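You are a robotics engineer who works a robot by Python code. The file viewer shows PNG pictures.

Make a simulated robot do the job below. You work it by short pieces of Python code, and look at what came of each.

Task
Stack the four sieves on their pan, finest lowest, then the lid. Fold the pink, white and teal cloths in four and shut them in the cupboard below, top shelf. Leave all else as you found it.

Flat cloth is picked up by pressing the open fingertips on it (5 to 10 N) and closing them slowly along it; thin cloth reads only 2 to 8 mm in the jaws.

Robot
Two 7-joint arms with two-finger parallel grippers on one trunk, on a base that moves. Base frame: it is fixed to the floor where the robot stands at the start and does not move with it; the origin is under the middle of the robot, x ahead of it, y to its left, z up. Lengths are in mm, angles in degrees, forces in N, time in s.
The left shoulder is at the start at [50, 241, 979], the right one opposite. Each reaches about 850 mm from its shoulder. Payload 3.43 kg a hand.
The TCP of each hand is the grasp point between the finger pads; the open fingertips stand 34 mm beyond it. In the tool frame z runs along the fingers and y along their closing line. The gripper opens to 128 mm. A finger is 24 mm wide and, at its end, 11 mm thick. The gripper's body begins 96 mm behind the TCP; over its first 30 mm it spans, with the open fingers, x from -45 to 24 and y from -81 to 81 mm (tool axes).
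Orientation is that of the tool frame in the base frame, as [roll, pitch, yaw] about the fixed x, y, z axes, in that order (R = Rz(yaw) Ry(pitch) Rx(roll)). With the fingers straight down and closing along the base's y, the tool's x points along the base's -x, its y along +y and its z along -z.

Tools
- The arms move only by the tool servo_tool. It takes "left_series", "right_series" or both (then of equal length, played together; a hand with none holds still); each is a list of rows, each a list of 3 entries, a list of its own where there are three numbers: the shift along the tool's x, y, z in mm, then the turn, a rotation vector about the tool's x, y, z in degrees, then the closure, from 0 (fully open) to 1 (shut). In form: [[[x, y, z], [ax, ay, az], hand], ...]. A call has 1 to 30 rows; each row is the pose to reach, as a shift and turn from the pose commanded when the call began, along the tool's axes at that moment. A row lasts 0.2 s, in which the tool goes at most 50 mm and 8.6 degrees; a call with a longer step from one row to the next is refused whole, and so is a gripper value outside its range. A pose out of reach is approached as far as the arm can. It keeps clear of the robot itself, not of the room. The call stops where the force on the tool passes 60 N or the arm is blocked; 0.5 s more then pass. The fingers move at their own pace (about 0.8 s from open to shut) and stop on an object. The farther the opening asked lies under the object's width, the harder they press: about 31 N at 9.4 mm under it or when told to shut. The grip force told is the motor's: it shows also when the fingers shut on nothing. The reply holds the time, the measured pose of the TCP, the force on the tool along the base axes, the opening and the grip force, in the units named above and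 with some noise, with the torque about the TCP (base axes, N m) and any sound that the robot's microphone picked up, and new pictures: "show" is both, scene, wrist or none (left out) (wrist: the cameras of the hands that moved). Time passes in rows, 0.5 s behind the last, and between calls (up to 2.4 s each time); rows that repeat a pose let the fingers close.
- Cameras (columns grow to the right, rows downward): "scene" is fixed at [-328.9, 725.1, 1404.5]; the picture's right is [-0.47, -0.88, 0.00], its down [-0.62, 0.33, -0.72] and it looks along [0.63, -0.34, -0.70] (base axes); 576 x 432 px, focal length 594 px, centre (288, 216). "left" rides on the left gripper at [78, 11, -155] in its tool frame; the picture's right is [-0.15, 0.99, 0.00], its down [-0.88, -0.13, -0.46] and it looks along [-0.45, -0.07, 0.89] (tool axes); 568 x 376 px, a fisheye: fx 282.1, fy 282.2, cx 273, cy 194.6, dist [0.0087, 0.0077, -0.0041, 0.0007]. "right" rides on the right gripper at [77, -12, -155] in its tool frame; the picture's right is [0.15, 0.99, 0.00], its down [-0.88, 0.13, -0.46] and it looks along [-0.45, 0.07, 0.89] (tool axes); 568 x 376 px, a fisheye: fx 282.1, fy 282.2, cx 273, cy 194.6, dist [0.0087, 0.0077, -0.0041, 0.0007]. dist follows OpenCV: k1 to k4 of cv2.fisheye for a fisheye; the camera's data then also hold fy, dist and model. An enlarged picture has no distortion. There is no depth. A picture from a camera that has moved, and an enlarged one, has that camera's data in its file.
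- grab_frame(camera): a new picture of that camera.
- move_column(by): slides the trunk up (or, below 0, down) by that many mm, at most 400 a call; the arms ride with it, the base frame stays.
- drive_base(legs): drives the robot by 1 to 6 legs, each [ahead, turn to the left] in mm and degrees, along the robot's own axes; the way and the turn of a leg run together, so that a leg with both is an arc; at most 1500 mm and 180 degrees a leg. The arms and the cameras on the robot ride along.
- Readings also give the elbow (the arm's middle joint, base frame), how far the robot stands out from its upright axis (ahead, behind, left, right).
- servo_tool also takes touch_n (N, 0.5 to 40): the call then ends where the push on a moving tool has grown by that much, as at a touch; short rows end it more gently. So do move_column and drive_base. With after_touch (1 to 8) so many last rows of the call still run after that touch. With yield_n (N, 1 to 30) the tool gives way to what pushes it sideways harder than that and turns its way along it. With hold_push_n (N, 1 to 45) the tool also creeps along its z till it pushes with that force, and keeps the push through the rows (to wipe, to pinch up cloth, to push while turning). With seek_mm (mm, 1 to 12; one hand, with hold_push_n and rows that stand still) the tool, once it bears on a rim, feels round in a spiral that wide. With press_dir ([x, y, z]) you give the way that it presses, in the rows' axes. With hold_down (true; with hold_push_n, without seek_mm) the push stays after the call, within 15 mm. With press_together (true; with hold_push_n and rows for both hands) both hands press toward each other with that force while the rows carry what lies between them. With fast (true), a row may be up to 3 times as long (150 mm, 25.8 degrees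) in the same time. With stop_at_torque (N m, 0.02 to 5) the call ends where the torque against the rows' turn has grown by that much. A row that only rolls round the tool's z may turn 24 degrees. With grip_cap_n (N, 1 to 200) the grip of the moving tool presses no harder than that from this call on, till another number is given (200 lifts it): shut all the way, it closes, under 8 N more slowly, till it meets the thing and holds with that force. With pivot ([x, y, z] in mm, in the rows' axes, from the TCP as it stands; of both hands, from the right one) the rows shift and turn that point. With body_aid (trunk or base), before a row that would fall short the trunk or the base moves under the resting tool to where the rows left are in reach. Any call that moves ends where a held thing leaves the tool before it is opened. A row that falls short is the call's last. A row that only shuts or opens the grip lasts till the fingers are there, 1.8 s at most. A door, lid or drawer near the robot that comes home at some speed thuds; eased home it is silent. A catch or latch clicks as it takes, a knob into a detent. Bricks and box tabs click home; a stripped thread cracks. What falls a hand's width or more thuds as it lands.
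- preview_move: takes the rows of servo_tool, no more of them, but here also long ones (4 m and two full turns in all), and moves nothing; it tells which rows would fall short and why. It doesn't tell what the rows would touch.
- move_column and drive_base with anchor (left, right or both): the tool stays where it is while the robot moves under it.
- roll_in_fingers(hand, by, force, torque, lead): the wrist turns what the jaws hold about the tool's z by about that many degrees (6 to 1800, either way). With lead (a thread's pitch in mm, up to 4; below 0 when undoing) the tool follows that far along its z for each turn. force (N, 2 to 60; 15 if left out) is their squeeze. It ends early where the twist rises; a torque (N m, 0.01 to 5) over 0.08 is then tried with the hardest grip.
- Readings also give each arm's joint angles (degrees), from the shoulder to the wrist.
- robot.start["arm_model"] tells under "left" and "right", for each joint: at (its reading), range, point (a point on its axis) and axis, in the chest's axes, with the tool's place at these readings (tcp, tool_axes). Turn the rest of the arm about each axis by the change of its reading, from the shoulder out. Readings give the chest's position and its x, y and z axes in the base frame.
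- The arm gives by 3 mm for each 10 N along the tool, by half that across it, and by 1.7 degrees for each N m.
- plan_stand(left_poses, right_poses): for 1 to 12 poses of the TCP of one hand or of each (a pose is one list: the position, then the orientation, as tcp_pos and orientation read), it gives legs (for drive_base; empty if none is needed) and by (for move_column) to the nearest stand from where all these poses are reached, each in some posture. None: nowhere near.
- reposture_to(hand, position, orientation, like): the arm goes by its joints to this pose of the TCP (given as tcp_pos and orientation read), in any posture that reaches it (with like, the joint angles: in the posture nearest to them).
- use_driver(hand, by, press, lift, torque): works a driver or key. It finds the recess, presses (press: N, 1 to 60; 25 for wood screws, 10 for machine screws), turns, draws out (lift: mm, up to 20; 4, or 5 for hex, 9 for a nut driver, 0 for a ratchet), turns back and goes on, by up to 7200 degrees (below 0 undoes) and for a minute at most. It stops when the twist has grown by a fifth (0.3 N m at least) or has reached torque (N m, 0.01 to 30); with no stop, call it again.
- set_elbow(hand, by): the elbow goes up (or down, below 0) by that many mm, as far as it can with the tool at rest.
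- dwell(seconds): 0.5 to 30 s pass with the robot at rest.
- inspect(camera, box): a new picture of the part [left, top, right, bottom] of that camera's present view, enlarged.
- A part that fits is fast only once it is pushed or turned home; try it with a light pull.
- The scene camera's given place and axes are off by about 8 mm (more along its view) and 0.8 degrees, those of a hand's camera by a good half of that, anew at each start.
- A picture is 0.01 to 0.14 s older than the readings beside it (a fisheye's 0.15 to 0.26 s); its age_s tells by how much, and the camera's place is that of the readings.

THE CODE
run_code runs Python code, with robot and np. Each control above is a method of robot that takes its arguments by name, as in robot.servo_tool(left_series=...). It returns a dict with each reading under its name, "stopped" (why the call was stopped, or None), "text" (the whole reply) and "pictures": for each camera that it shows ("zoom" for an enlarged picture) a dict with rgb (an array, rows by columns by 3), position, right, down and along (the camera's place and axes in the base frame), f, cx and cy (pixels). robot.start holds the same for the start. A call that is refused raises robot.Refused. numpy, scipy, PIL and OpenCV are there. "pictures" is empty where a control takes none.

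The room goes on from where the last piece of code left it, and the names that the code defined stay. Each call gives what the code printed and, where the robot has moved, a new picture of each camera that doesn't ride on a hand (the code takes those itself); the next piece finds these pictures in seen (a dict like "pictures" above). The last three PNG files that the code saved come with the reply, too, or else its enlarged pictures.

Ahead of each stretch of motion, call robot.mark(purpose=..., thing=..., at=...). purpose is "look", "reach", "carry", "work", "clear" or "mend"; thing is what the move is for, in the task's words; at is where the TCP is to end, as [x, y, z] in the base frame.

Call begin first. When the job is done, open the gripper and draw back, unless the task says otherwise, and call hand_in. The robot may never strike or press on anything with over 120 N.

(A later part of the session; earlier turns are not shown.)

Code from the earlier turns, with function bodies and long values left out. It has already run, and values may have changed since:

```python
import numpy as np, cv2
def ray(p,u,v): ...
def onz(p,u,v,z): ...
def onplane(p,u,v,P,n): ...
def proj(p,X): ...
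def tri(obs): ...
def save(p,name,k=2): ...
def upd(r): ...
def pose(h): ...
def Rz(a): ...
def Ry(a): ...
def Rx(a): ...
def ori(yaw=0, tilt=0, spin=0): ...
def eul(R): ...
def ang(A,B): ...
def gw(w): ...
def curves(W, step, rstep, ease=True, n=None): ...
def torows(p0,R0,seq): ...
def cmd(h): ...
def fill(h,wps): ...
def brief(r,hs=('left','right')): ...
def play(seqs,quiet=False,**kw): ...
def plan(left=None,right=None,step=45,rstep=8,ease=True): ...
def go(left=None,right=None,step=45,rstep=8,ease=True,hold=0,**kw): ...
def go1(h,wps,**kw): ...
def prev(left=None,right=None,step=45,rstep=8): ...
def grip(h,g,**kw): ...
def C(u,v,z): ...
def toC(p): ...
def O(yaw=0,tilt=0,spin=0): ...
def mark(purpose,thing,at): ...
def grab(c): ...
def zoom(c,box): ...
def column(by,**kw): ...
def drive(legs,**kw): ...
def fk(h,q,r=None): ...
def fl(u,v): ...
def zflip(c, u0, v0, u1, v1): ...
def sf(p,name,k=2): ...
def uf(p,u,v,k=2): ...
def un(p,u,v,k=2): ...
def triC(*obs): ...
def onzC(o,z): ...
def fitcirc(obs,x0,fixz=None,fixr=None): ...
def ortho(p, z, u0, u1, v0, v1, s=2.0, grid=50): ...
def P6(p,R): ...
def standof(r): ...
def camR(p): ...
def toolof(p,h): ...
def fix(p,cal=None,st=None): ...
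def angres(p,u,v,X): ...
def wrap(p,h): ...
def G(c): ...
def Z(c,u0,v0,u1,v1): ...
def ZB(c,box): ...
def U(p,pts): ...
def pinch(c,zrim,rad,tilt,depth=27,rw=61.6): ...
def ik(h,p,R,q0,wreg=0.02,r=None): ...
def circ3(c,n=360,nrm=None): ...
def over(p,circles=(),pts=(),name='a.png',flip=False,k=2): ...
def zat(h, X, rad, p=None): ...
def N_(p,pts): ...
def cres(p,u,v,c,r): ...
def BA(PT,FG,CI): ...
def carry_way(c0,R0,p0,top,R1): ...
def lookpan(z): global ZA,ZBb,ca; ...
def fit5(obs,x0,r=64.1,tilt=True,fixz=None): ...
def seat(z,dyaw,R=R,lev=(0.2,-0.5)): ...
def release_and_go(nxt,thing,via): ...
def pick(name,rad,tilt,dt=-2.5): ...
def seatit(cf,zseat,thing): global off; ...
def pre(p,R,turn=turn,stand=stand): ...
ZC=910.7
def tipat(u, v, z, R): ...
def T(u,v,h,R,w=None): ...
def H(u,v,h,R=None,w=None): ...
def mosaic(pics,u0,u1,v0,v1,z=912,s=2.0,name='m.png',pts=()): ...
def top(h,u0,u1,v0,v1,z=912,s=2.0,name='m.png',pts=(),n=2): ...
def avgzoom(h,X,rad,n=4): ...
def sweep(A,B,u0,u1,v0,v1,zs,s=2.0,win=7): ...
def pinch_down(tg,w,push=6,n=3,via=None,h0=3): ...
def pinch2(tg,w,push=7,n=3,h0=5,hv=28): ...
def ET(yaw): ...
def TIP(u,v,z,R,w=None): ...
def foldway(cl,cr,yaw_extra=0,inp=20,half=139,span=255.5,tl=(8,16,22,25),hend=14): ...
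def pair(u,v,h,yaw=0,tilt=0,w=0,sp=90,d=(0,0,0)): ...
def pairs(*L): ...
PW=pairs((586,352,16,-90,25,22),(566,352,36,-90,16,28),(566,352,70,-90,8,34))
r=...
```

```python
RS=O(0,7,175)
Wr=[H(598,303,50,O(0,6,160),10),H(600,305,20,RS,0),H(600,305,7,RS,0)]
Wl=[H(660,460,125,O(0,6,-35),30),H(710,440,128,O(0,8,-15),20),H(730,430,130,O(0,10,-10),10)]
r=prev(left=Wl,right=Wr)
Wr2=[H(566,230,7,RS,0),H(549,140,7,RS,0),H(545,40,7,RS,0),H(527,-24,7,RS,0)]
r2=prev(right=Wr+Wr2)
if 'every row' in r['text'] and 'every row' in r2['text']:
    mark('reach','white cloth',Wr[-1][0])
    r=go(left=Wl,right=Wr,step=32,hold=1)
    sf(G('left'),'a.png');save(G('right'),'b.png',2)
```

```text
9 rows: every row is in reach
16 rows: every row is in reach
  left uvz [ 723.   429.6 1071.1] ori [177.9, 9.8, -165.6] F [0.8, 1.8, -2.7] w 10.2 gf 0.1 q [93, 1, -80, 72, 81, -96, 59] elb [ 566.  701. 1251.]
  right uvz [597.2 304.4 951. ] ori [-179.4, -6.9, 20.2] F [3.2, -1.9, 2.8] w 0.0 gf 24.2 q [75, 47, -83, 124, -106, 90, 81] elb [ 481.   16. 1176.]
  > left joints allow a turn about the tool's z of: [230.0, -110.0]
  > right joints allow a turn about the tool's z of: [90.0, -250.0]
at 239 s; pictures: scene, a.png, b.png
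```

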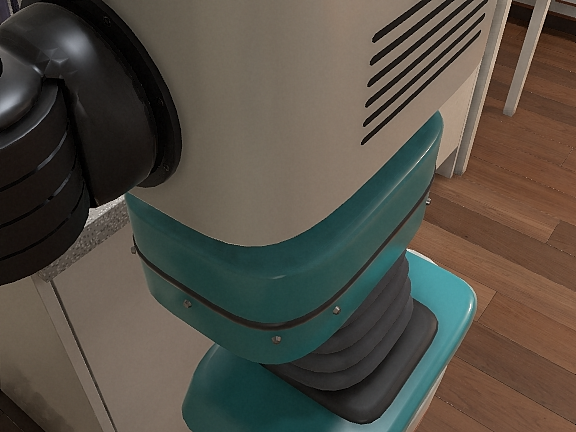

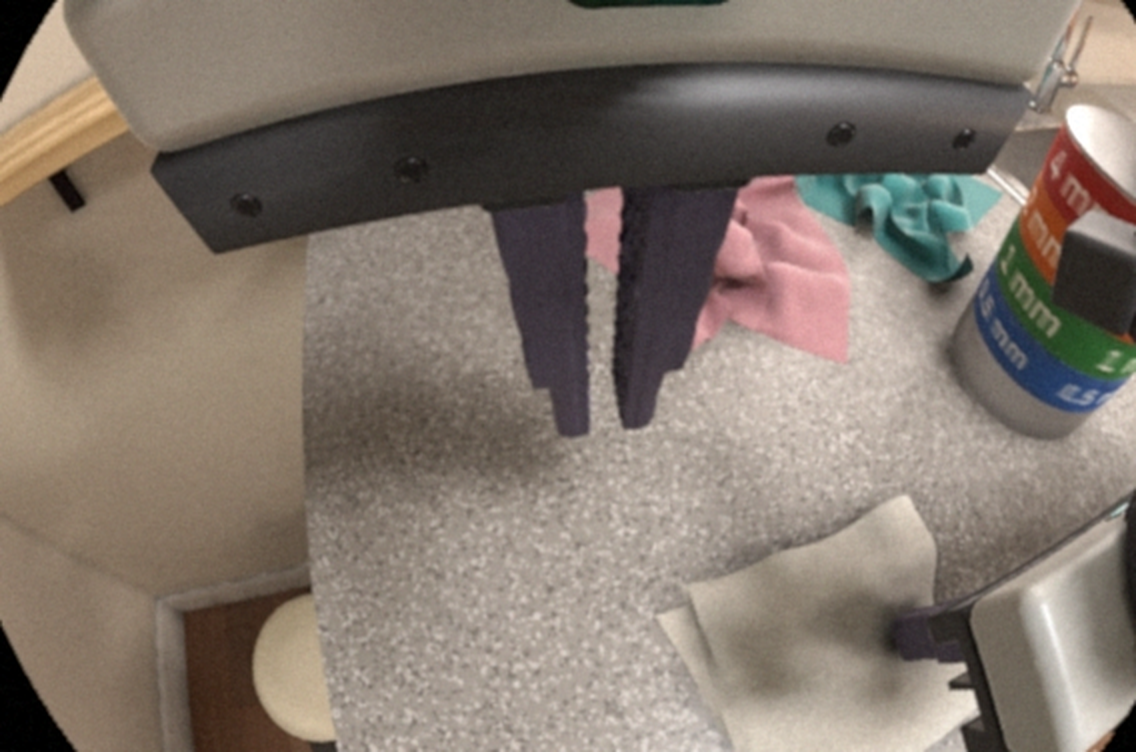

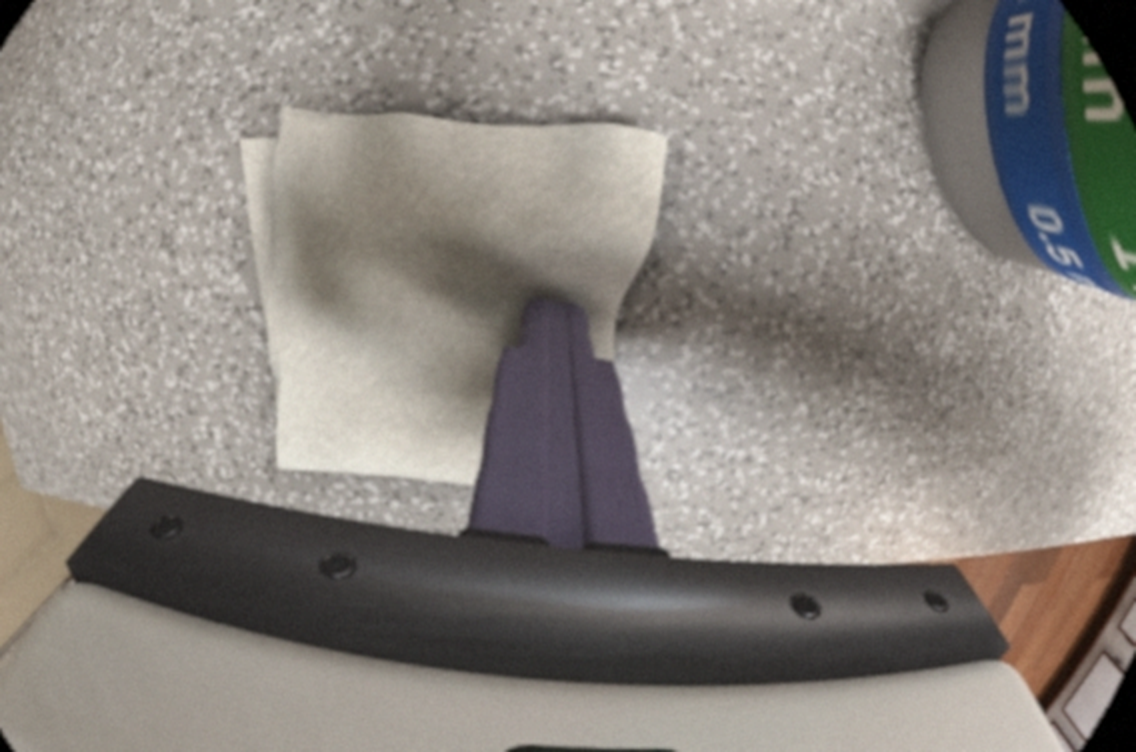

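```python
S=plan(right=Wr2,step=26)
dm=min(np.linalg.norm(toC(p+R@np.array([77,-12,-155]))[:2]-[714.9,102.1]) for p,R,g in S['right'])
print('camera to stack wall',dm-64)
if dm-64>45:
    mark('carry','white cloth',Wr2[-1][0])
    r=play(S)
    sf(G('left'),'a.png');save(G('right'),'b.png',2)
```

```text
camera to stack wall 49.136695254529755
  right uvz [525.5 -25.9 950.1] ori [-179.2, -6.9, 20.1] F [4.3, -0.9, 2.0] w 0.0 gf 23.8 q [72, 104, -84, 117, -93, 71, 18] elb [ 207.  -77. 1247.]
  > right joints allow a turn about the tool's z of: [150.0, -190.0]
at 243 s; pictures: scene, a.png, b.png
```

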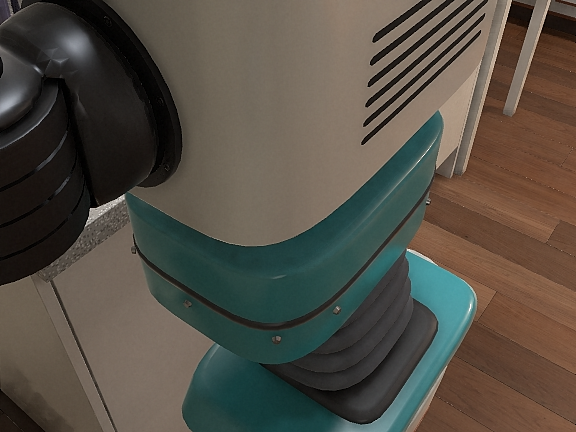

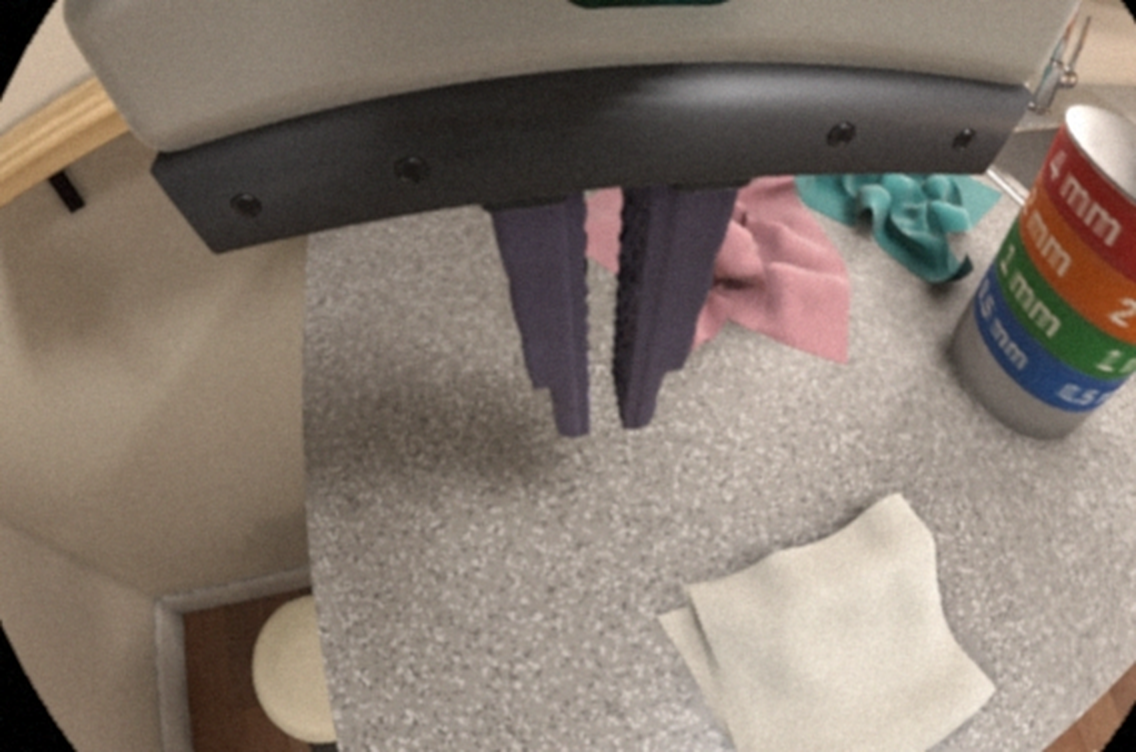

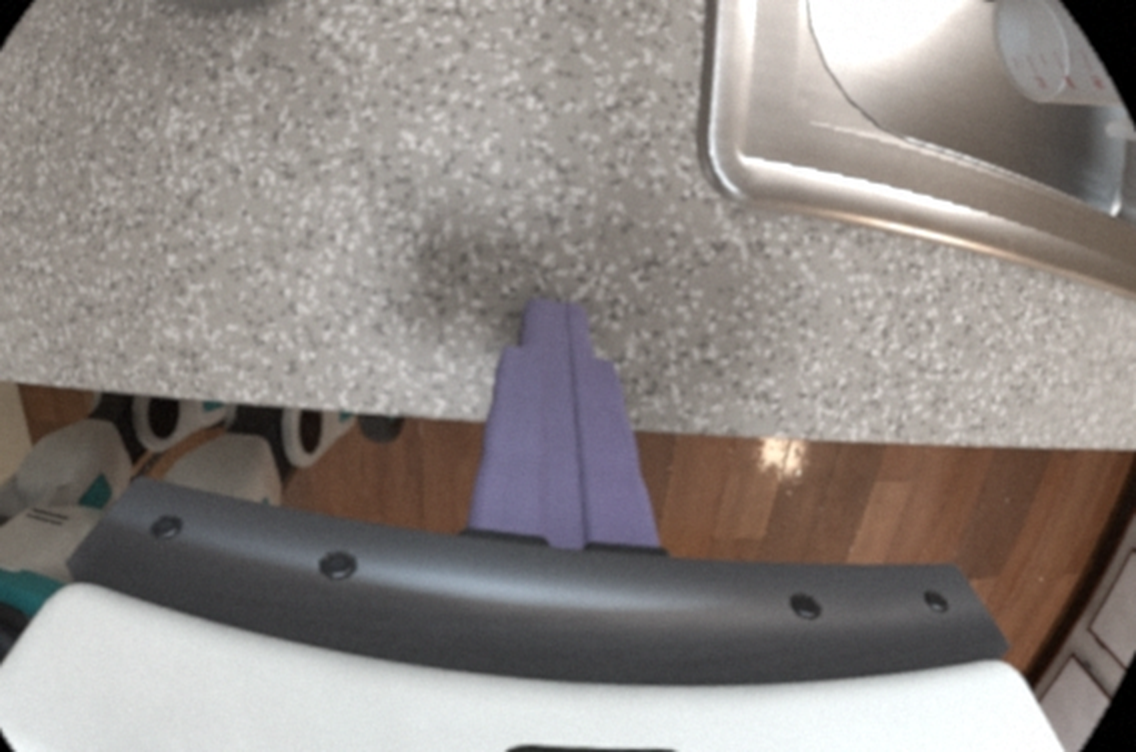

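```python
top('left',480,760,220,480,s=2.5,name='a.png')
Wr=[H(535,10,40,RS,0),H(549,140,55,RS,0),H(575,260,55,RS,0),H(604,325,35,RS,0),H(604,328,6,RS,0)]
r=prev(right=Wr)
```

```text
11 rows: every row is in reach
at 243 s; pictures: scene, a.png
```

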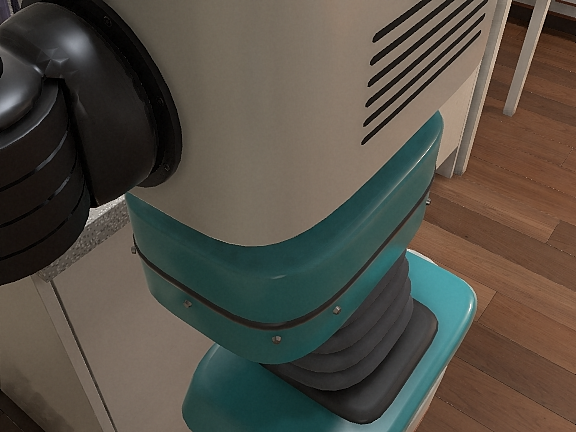

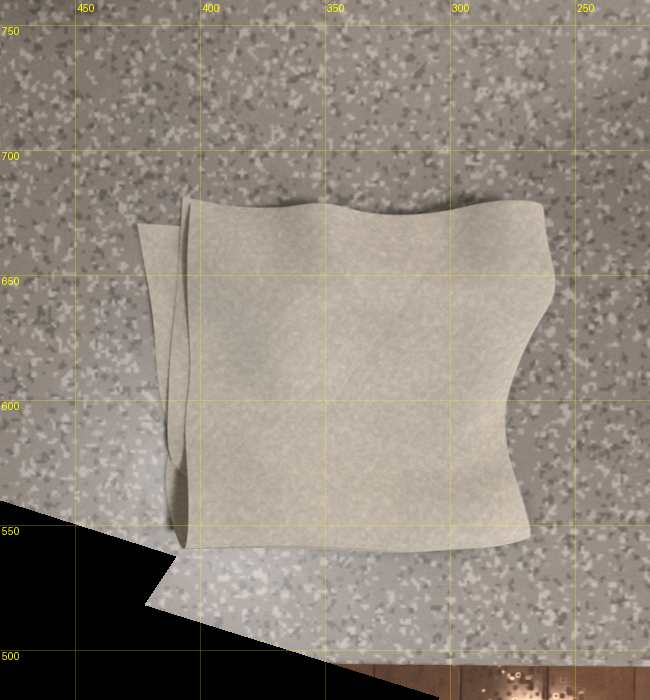

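```python
mark('mend','white cloth',Wr[-1][0])
r=go(right=Wr,step=45,quiet=True)
Wr2=[H(570,250,6,RS,0),H(552,170,6,RS,0)]
S=plan(right=Wr2,step=24);S['right']=[(*cmd('right'),1.0)]*2+S['right']
mark('carry','white cloth',Wr2[-1][0])
r=play(S,hold_push_n=5)
sf(G('left'),'a.png');save(G('right'),'b.png',2)
```

```text
right uvz [549.9 169.2 947.3] ori [-179.2, -7.0, 20.2] F [3.4, -0.3, 7.0] w 0.0 gf 23.9 q [71, 78, -80, 134, -104, 82, 61] elb [ 340.  -70. 1205.]
  > right joints allow a turn about the tool's z of: [110.0, -230.0]
at 248 s; pictures: scene, a.png, b.png
```

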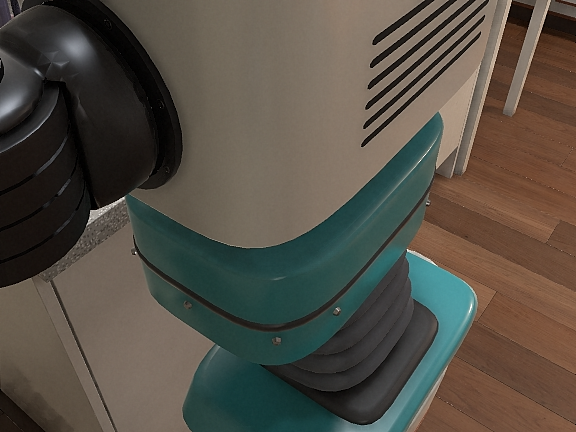

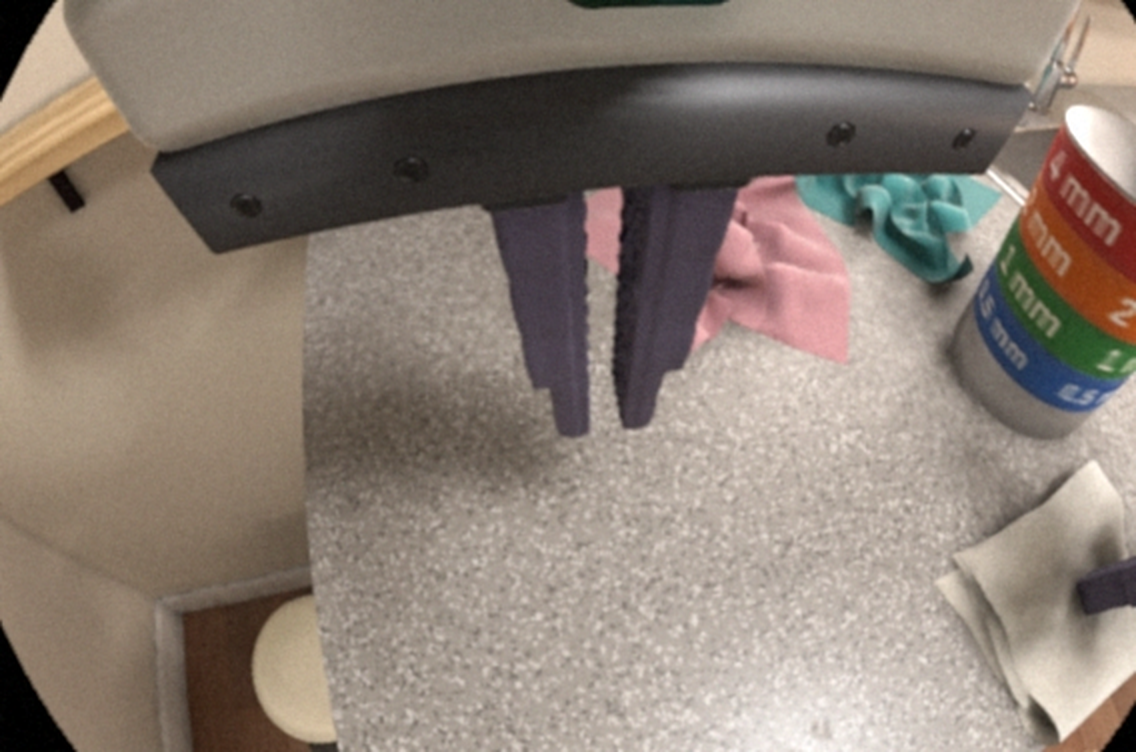

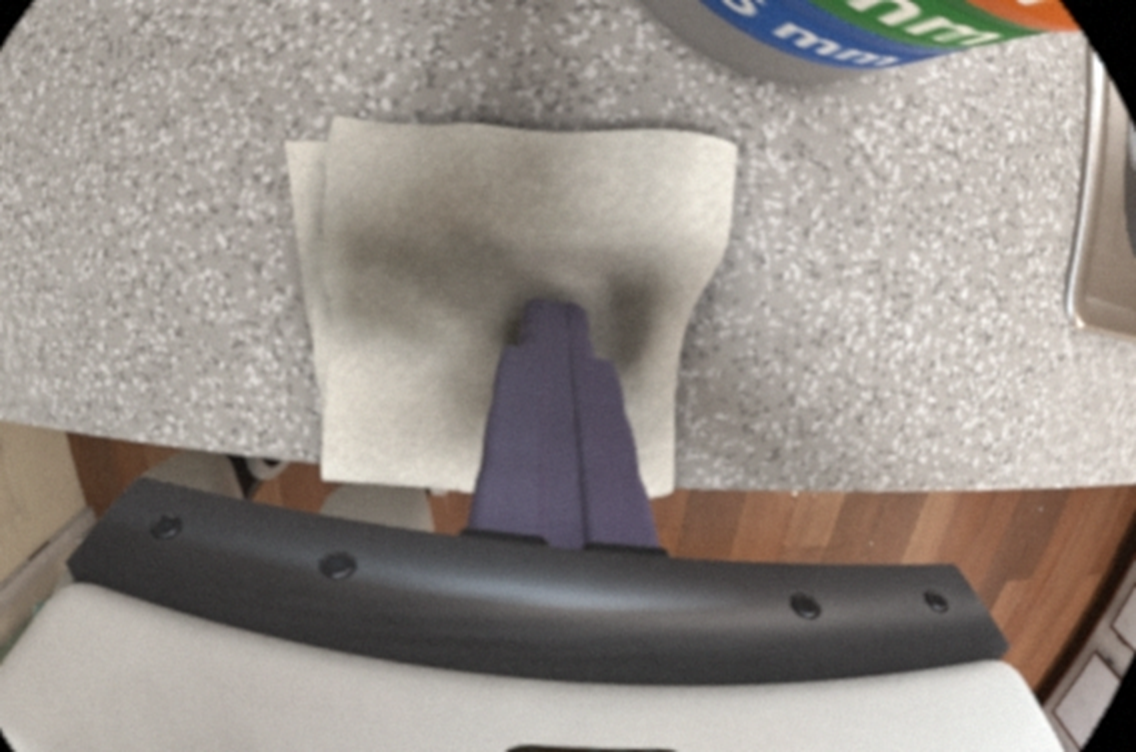

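```python
def hnow(h):
    p,R=pose(h);t=toC(p+34*R[:,2]);return t[0],t[1],t[2]-ZC
u_,v_,h_=hnow('right');print(u_,v_,h_)
Wr2=[H(549,100,h_,RS,0),H(545,30,h_,RS,0),H(531,-6,h_,RS,0)]
mark('carry','white cloth',Wr2[-1][0])
r=go(right=Wr2,step=26,hold_push_n=5)
save(G('right'),'b.png',2);top('right',440,660,-100,140,s=2.5,name='a.png')
```

```text
554.1172658751674 169.364167371121 2.856720324455978
  right uvz [527.3  -6.1 947.3] ori [-179.3, -7.1, 20.2] F [3.0, -0.1, 6.2] w 0.0 gf 23.8 q [66, 103, -80, 120, -93, 69, 23] elb [ 215.  -77. 1252.]
  > right joints allow a turn about the tool's z of: [140.0, -190.0]
at 250 s; pictures: scene, b.png, a.png
```

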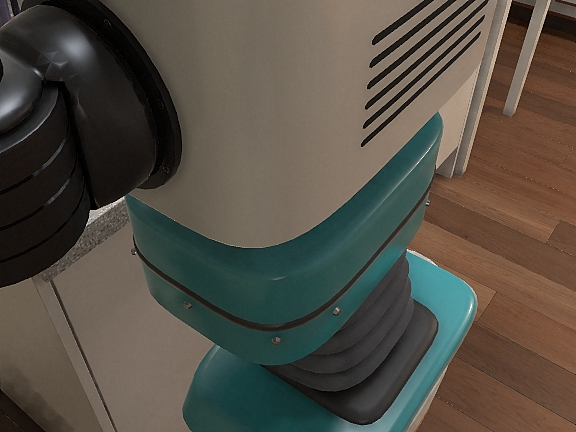

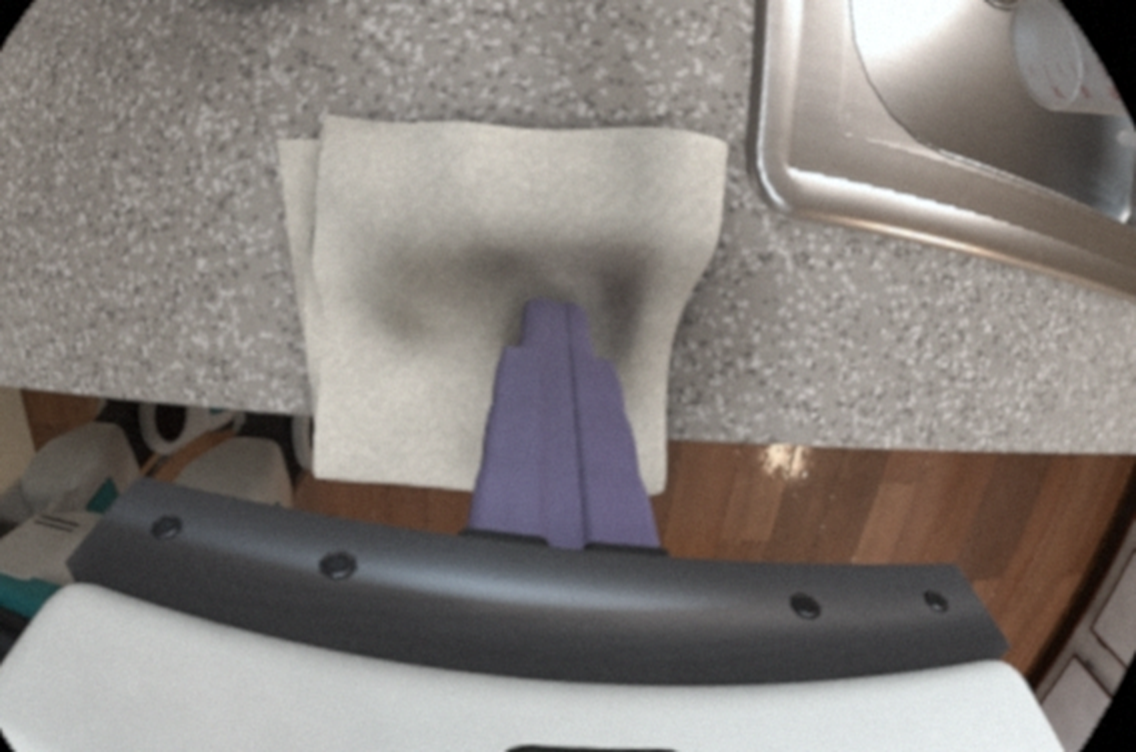

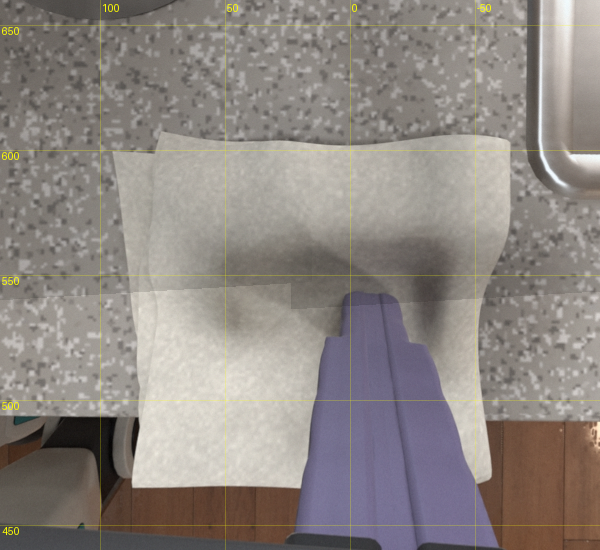

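```python
Wr=[H(531,-5,45,RS,0),H(540,110,110,O(0,6,-175),0),H(620,250,125,O(0,6,-135),0),H(740,262,105,O(0,6,-95),0)]
Wl=[H(732,440,130,O(0,10,-5),10),H(745,465,125,O(0,9,20),20),H(770,480,115,O(0,8,55),30),H(790,480,105,O(0,6,80),40)]
r=prev(left=Wl,right=Wr)
if 'every row' in r['text']:
    S=plan(Wl,Wr,step=42);k=4
    mark('reach','pink cloth',Wr[-1][0])
    r=play(S)
    save(G('left'),'a.png',2);save(G('right'),'b.png',2)
    top('right',740,1040,130,440,s=2.5,name='c.png')
```

```text
16 rows: every row is in reach
  left uvz [ 785.3  478.7 1046.7] ori [-174.3, 1.2, -75.4] F [-1.0, -1.8, -3.9] w 39.4 gf 0.0 q [90, 1, -78, 55, 78, -96, 132] elb [ 567.  703. 1234.]
  right uvz [ 738.2  261.1 1045.7] ori [174.5, -0.3, 109.6] F [2.4, -1.5, 1.2] w 0.0 gf 24.1 q [85, 39, -74, 90, -98, 99, -35] elb [ 514.   49. 1215.]
  > left joints allow a turn about the tool's z of: [300.0, -40.0]
  > right joints allow a turn about the tool's z of: [210.0, -130.0]
at 254 s; pictures: scene, a.png, b.png, c.png
```

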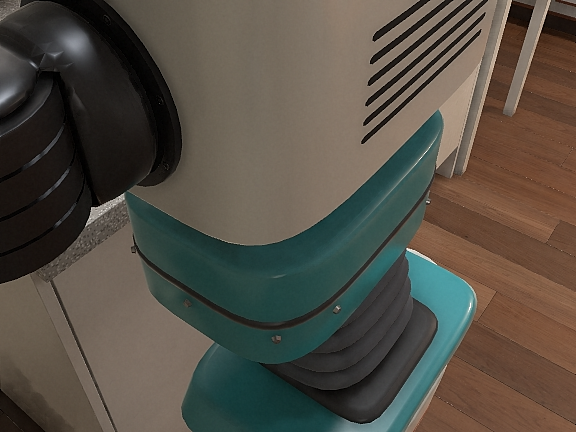

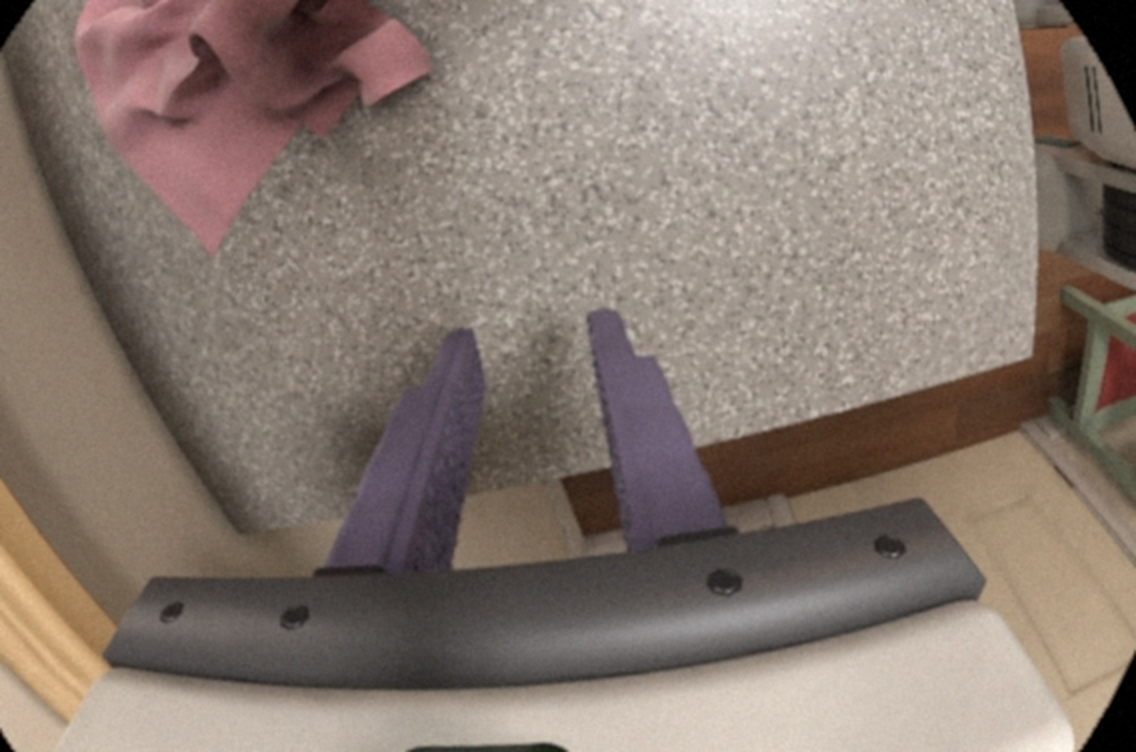

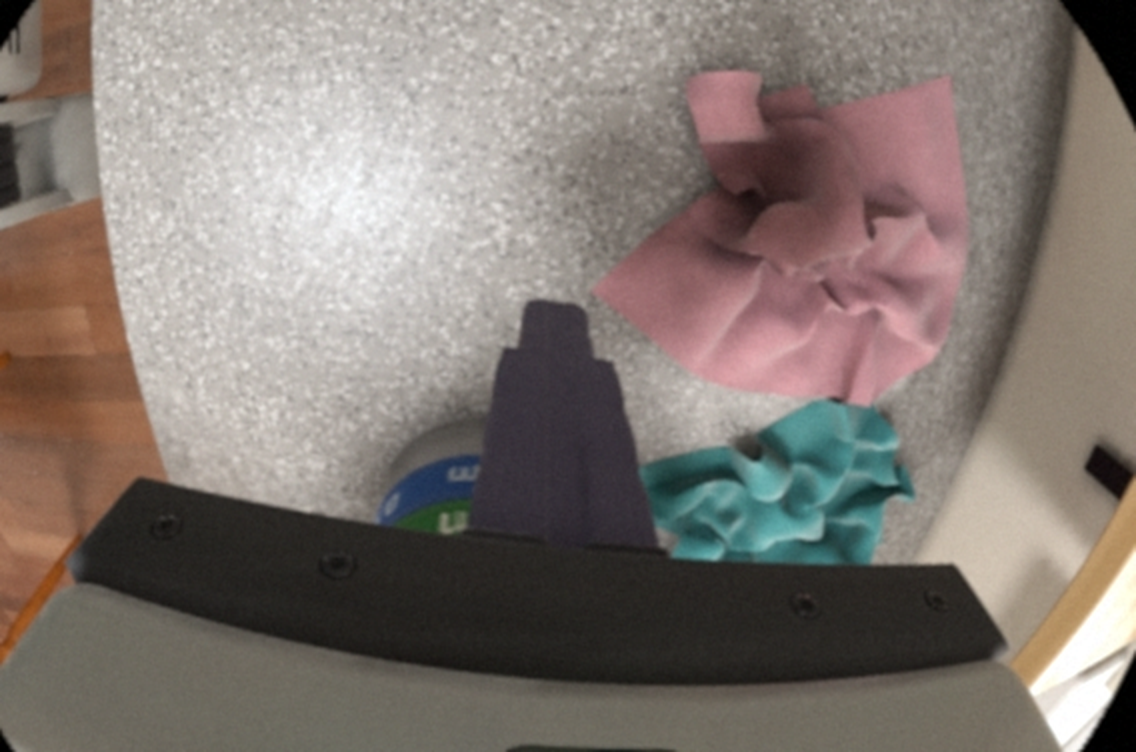

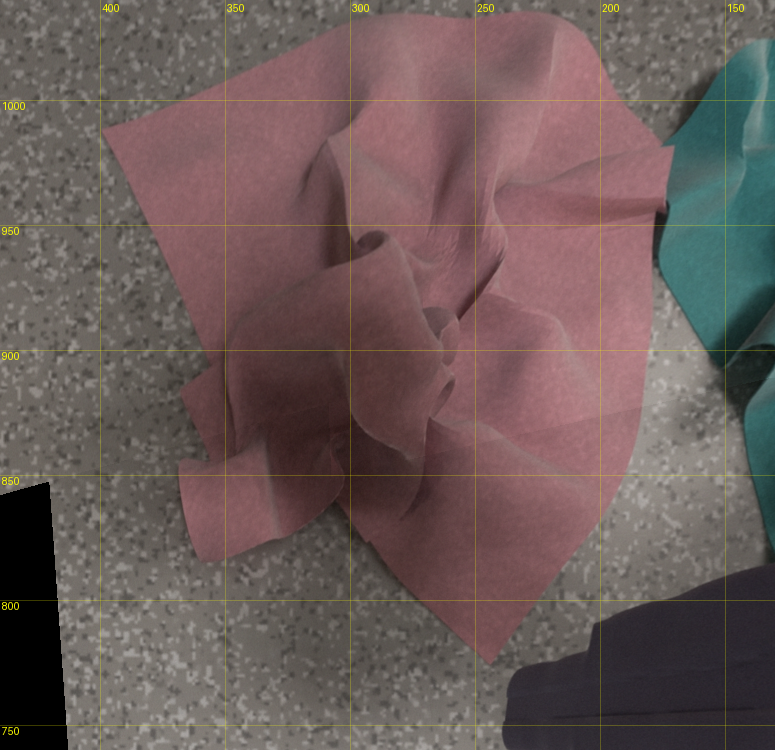

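```python
Za=zat('left',(855,345,925),70);Zb=zat('right',(855,335,925),70)
save(Za,'a.png',2);save(Zb,'b.png',2)
print(toC(Za['position']),toC(Zb['position']))
```

```text
[ 741.1  404.2 1196.7] [ 720.5  335.2 1195.1]
at 254 s; pictures: a.png, b.png
```

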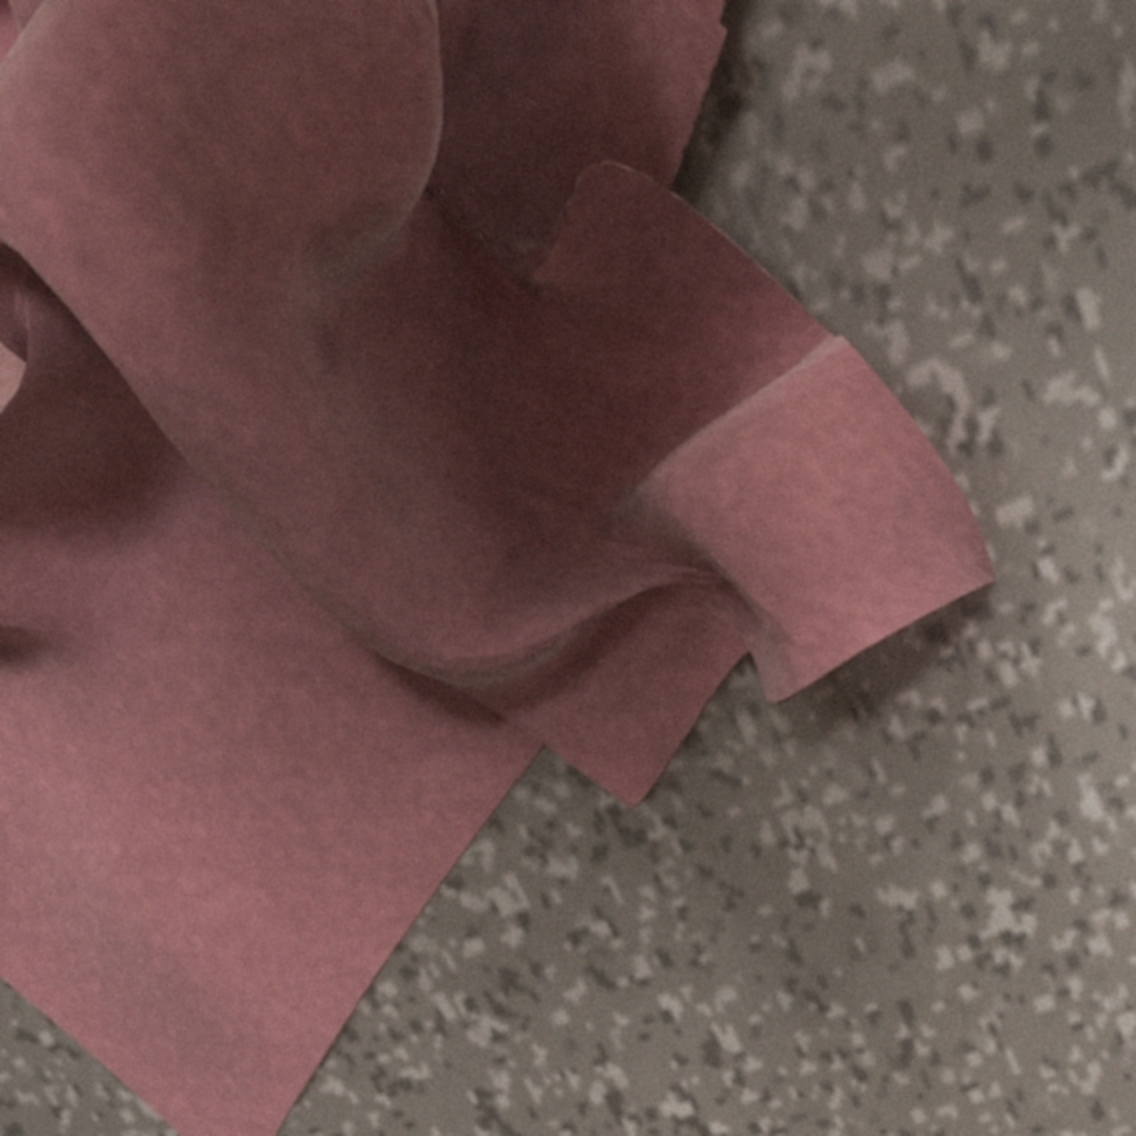

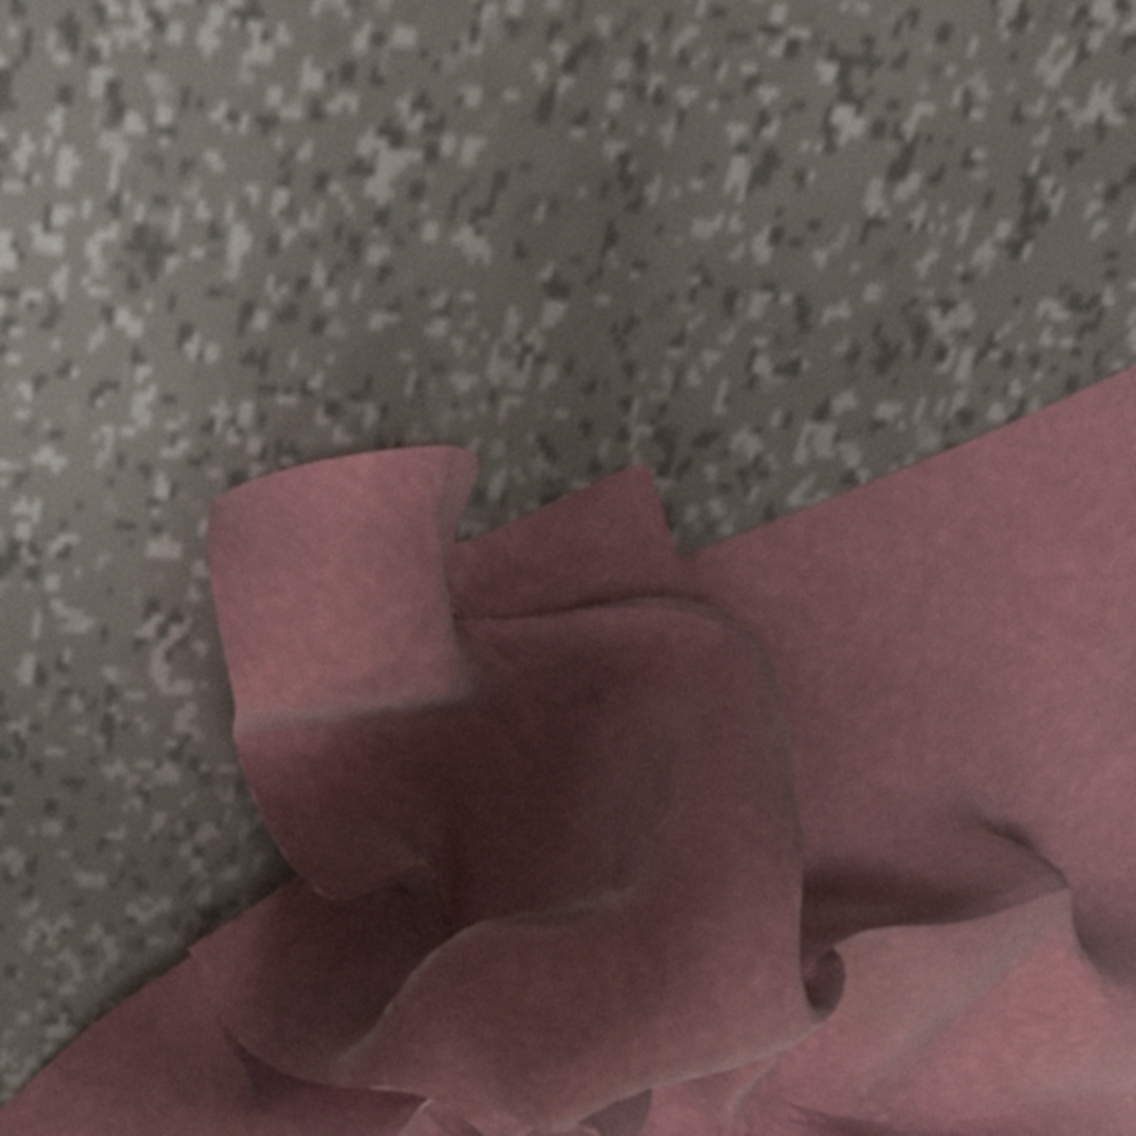

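```python
for a_,b_ in[((993,580),(213,505)),((775,700),(470,453)),((843,340),(237,720)),((636,804),(645,466)),((640,495),(465,690)),((610,162),(330,898))]:
    print(triC(un(Za,*a_),un(Zb,*b_)))
```

```text
(array([814.1, 359.2, 914. ]), [0.9, 0.9])
(array([844. , 365.4, 935.1]), [0.2, 0.2])
(array([818.3, 330.2, 927.7]), [1.0, 1.0])
(array([880.5, 367.7, 916.3]), [0.9, 0.9])
(array([853.5, 335.9, 928.6]), [1.0, 1.0])
(array([836.8, 305.4, 932.8]), [0.9, 0.9])
at 254 s; pictures: none, as the robot has not moved
```

```python
RLp=O(-60,8,-30)
Wl=[H(795,440,90,O(-30,8,30),10),H(818,375,55,O(-55,8,-20),0),H(824,350,28,RLp,0),H(825,349,4,RLp,0)]
r=prev(left=Wl)
if 'every row' in r['text']:
    mark('reach','pink cloth',Wl[-1][0])
    r=go(left=Wl,step=35)
    Zc=zat('right',(830,345,915),90);save(Zc,'a.png',1);save(G('left'),'b.png',2)
```

```text
24 rows: left hand would fall short: row 20, 21, 22, 23, 24 (row 20: the arm would meet the robot's body; short by 13.0 mm and 10.0 degrees; no clear posture reaches the last pose from here; it does with the base 100.0 mm ahead and 0.0 to the left; it does with the tool turned by [12.0, -27.0, 4.0] degrees about the base axes; with body_aid the robot looks for a place from which the rows are in reach)
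at 254 s; pictures: scene
```

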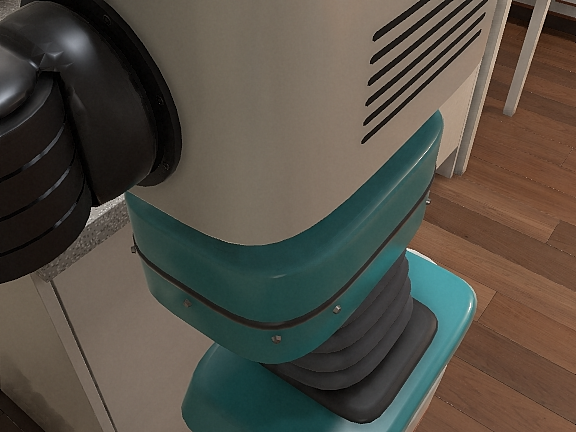

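```python
def slide(tg,push=5,step=24,pre=2,pd=False,quiet=False):
    # tg: {hand:[(u,v,R),...]} keeps present height of the lowest tip edge
    W={}
    for h,L in tg.items():
        p,R=cmd(h);low=(p+34*R[:,2])[2]-abs(R[2,0])*12-abs(R[2,1])*11
        W[h]=[]
        for u,v,Rn in L:
            hh=low+abs(Rn[2,0])*12+abs(Rn[2,1])*11-ZC;W[h].append(H(u,v,hh,Rn,0))
    S=plan(**W,step=step,rstep=6)
    for h in S: S[h]=[(*cmd(h),1.0)]*pre+S[h]
    kw={}
    if pd:
        h=list(tg)[-1];kw['press_dir']=[round(float(x),3) for x in cmd(h)[1].T@np.array([0,0,-1.])]
    return play(S,hold_push_n=push,quiet=quiet,**kw)
R1_=O(0,4,-135)
Wr=[H(785,248,50,O(0,5,-125),0),H(795,245,22,R1_,0),H(795,245,3,R1_,0)]
r=prev(right=Wr+[H(700,262,3,O(0,4,-112),0),H(615,288,3,O(0,4,-90),0)])
if 'every row' in r['text']:
    mark('reach','pink cloth',Wr[-1][0])
    r=go(right=Wr,step=32,quiet=True)
    mark('work','pink cloth',H(615,288,3,O(0,4,-90),0)[0])
    r=slide({'right':[(700,262,O(0,4,-112)),(615,288,O(0,4,-90))]})
    save(G('left'),'a.png',2);save(G('right'),'b.png',2)
```

```text
13 rows: every row is in reach
  right uvz [615.3 287.9 945.7] ori [175.9, 0.0, 114.3] F [3.9, -0.8, 8.1] w 0.0 gf 23.9 q [72, 47, -79, 118, -105, 92, -19] elb [ 476.   14. 1167.]
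  > right joints allow a turn about the tool's z of: [200.0, -150.0]
at 259 s; pictures: scene, a.png, b.png
```

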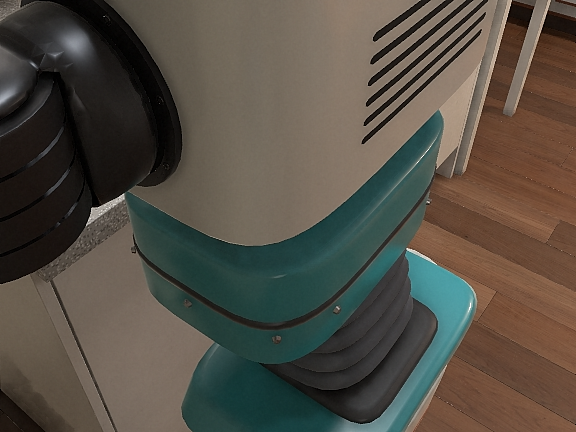

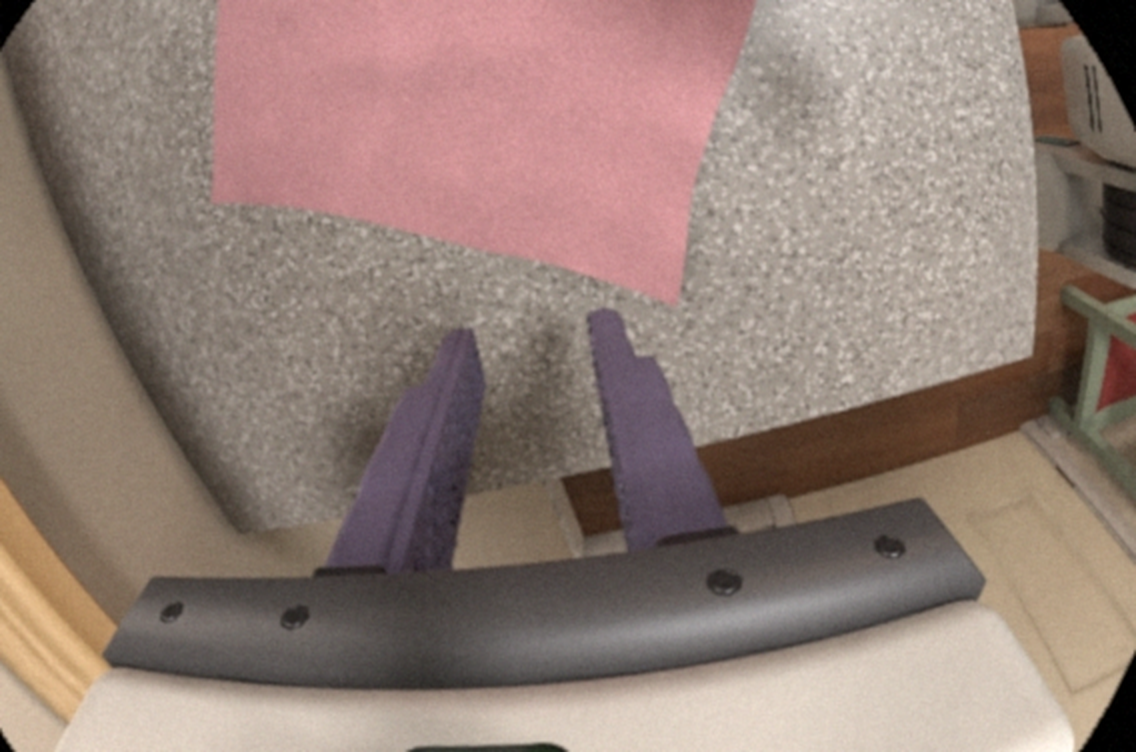

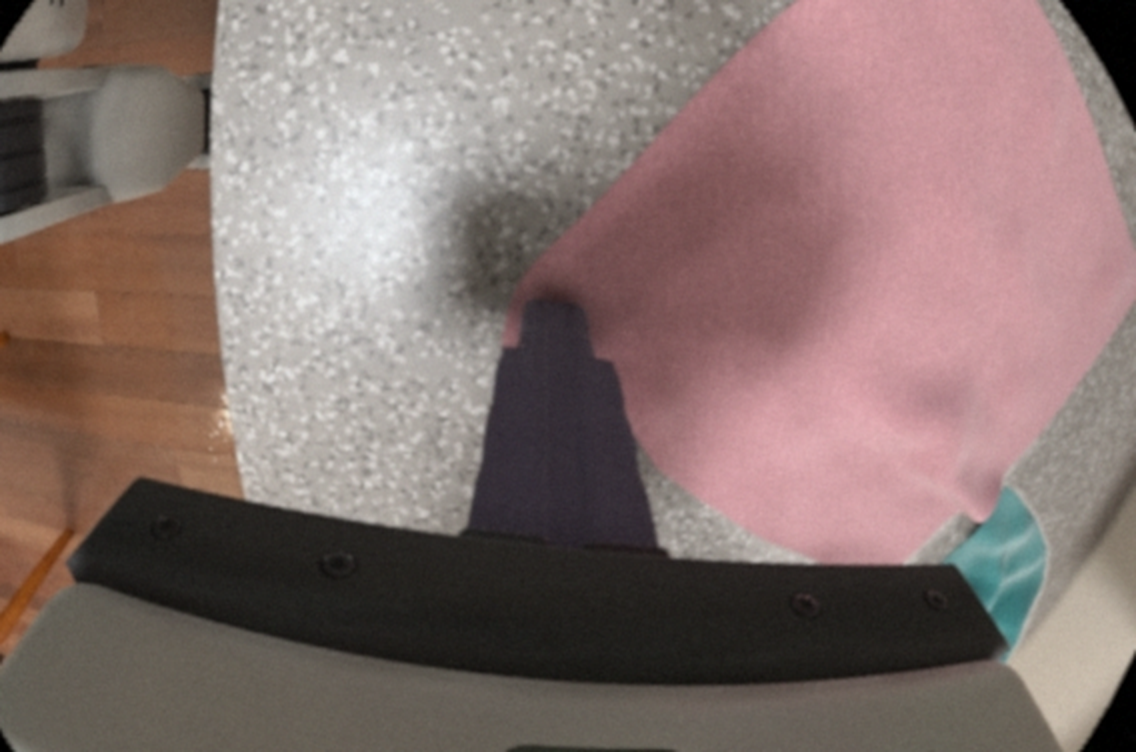

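```python
pl=G('left');print(onzC(un(pl,680,303),912),onzC(un(pl,213,202),912))
top('right',560,1020,120,560,s=1.8,name='a.png');top('left',560,1020,120,560,s=1.8,name='b.png')
```

```text
[731.1 514.9 912. ] [968.3 368.7 912. ]
at 259 s; pictures: a.png, b.png
```

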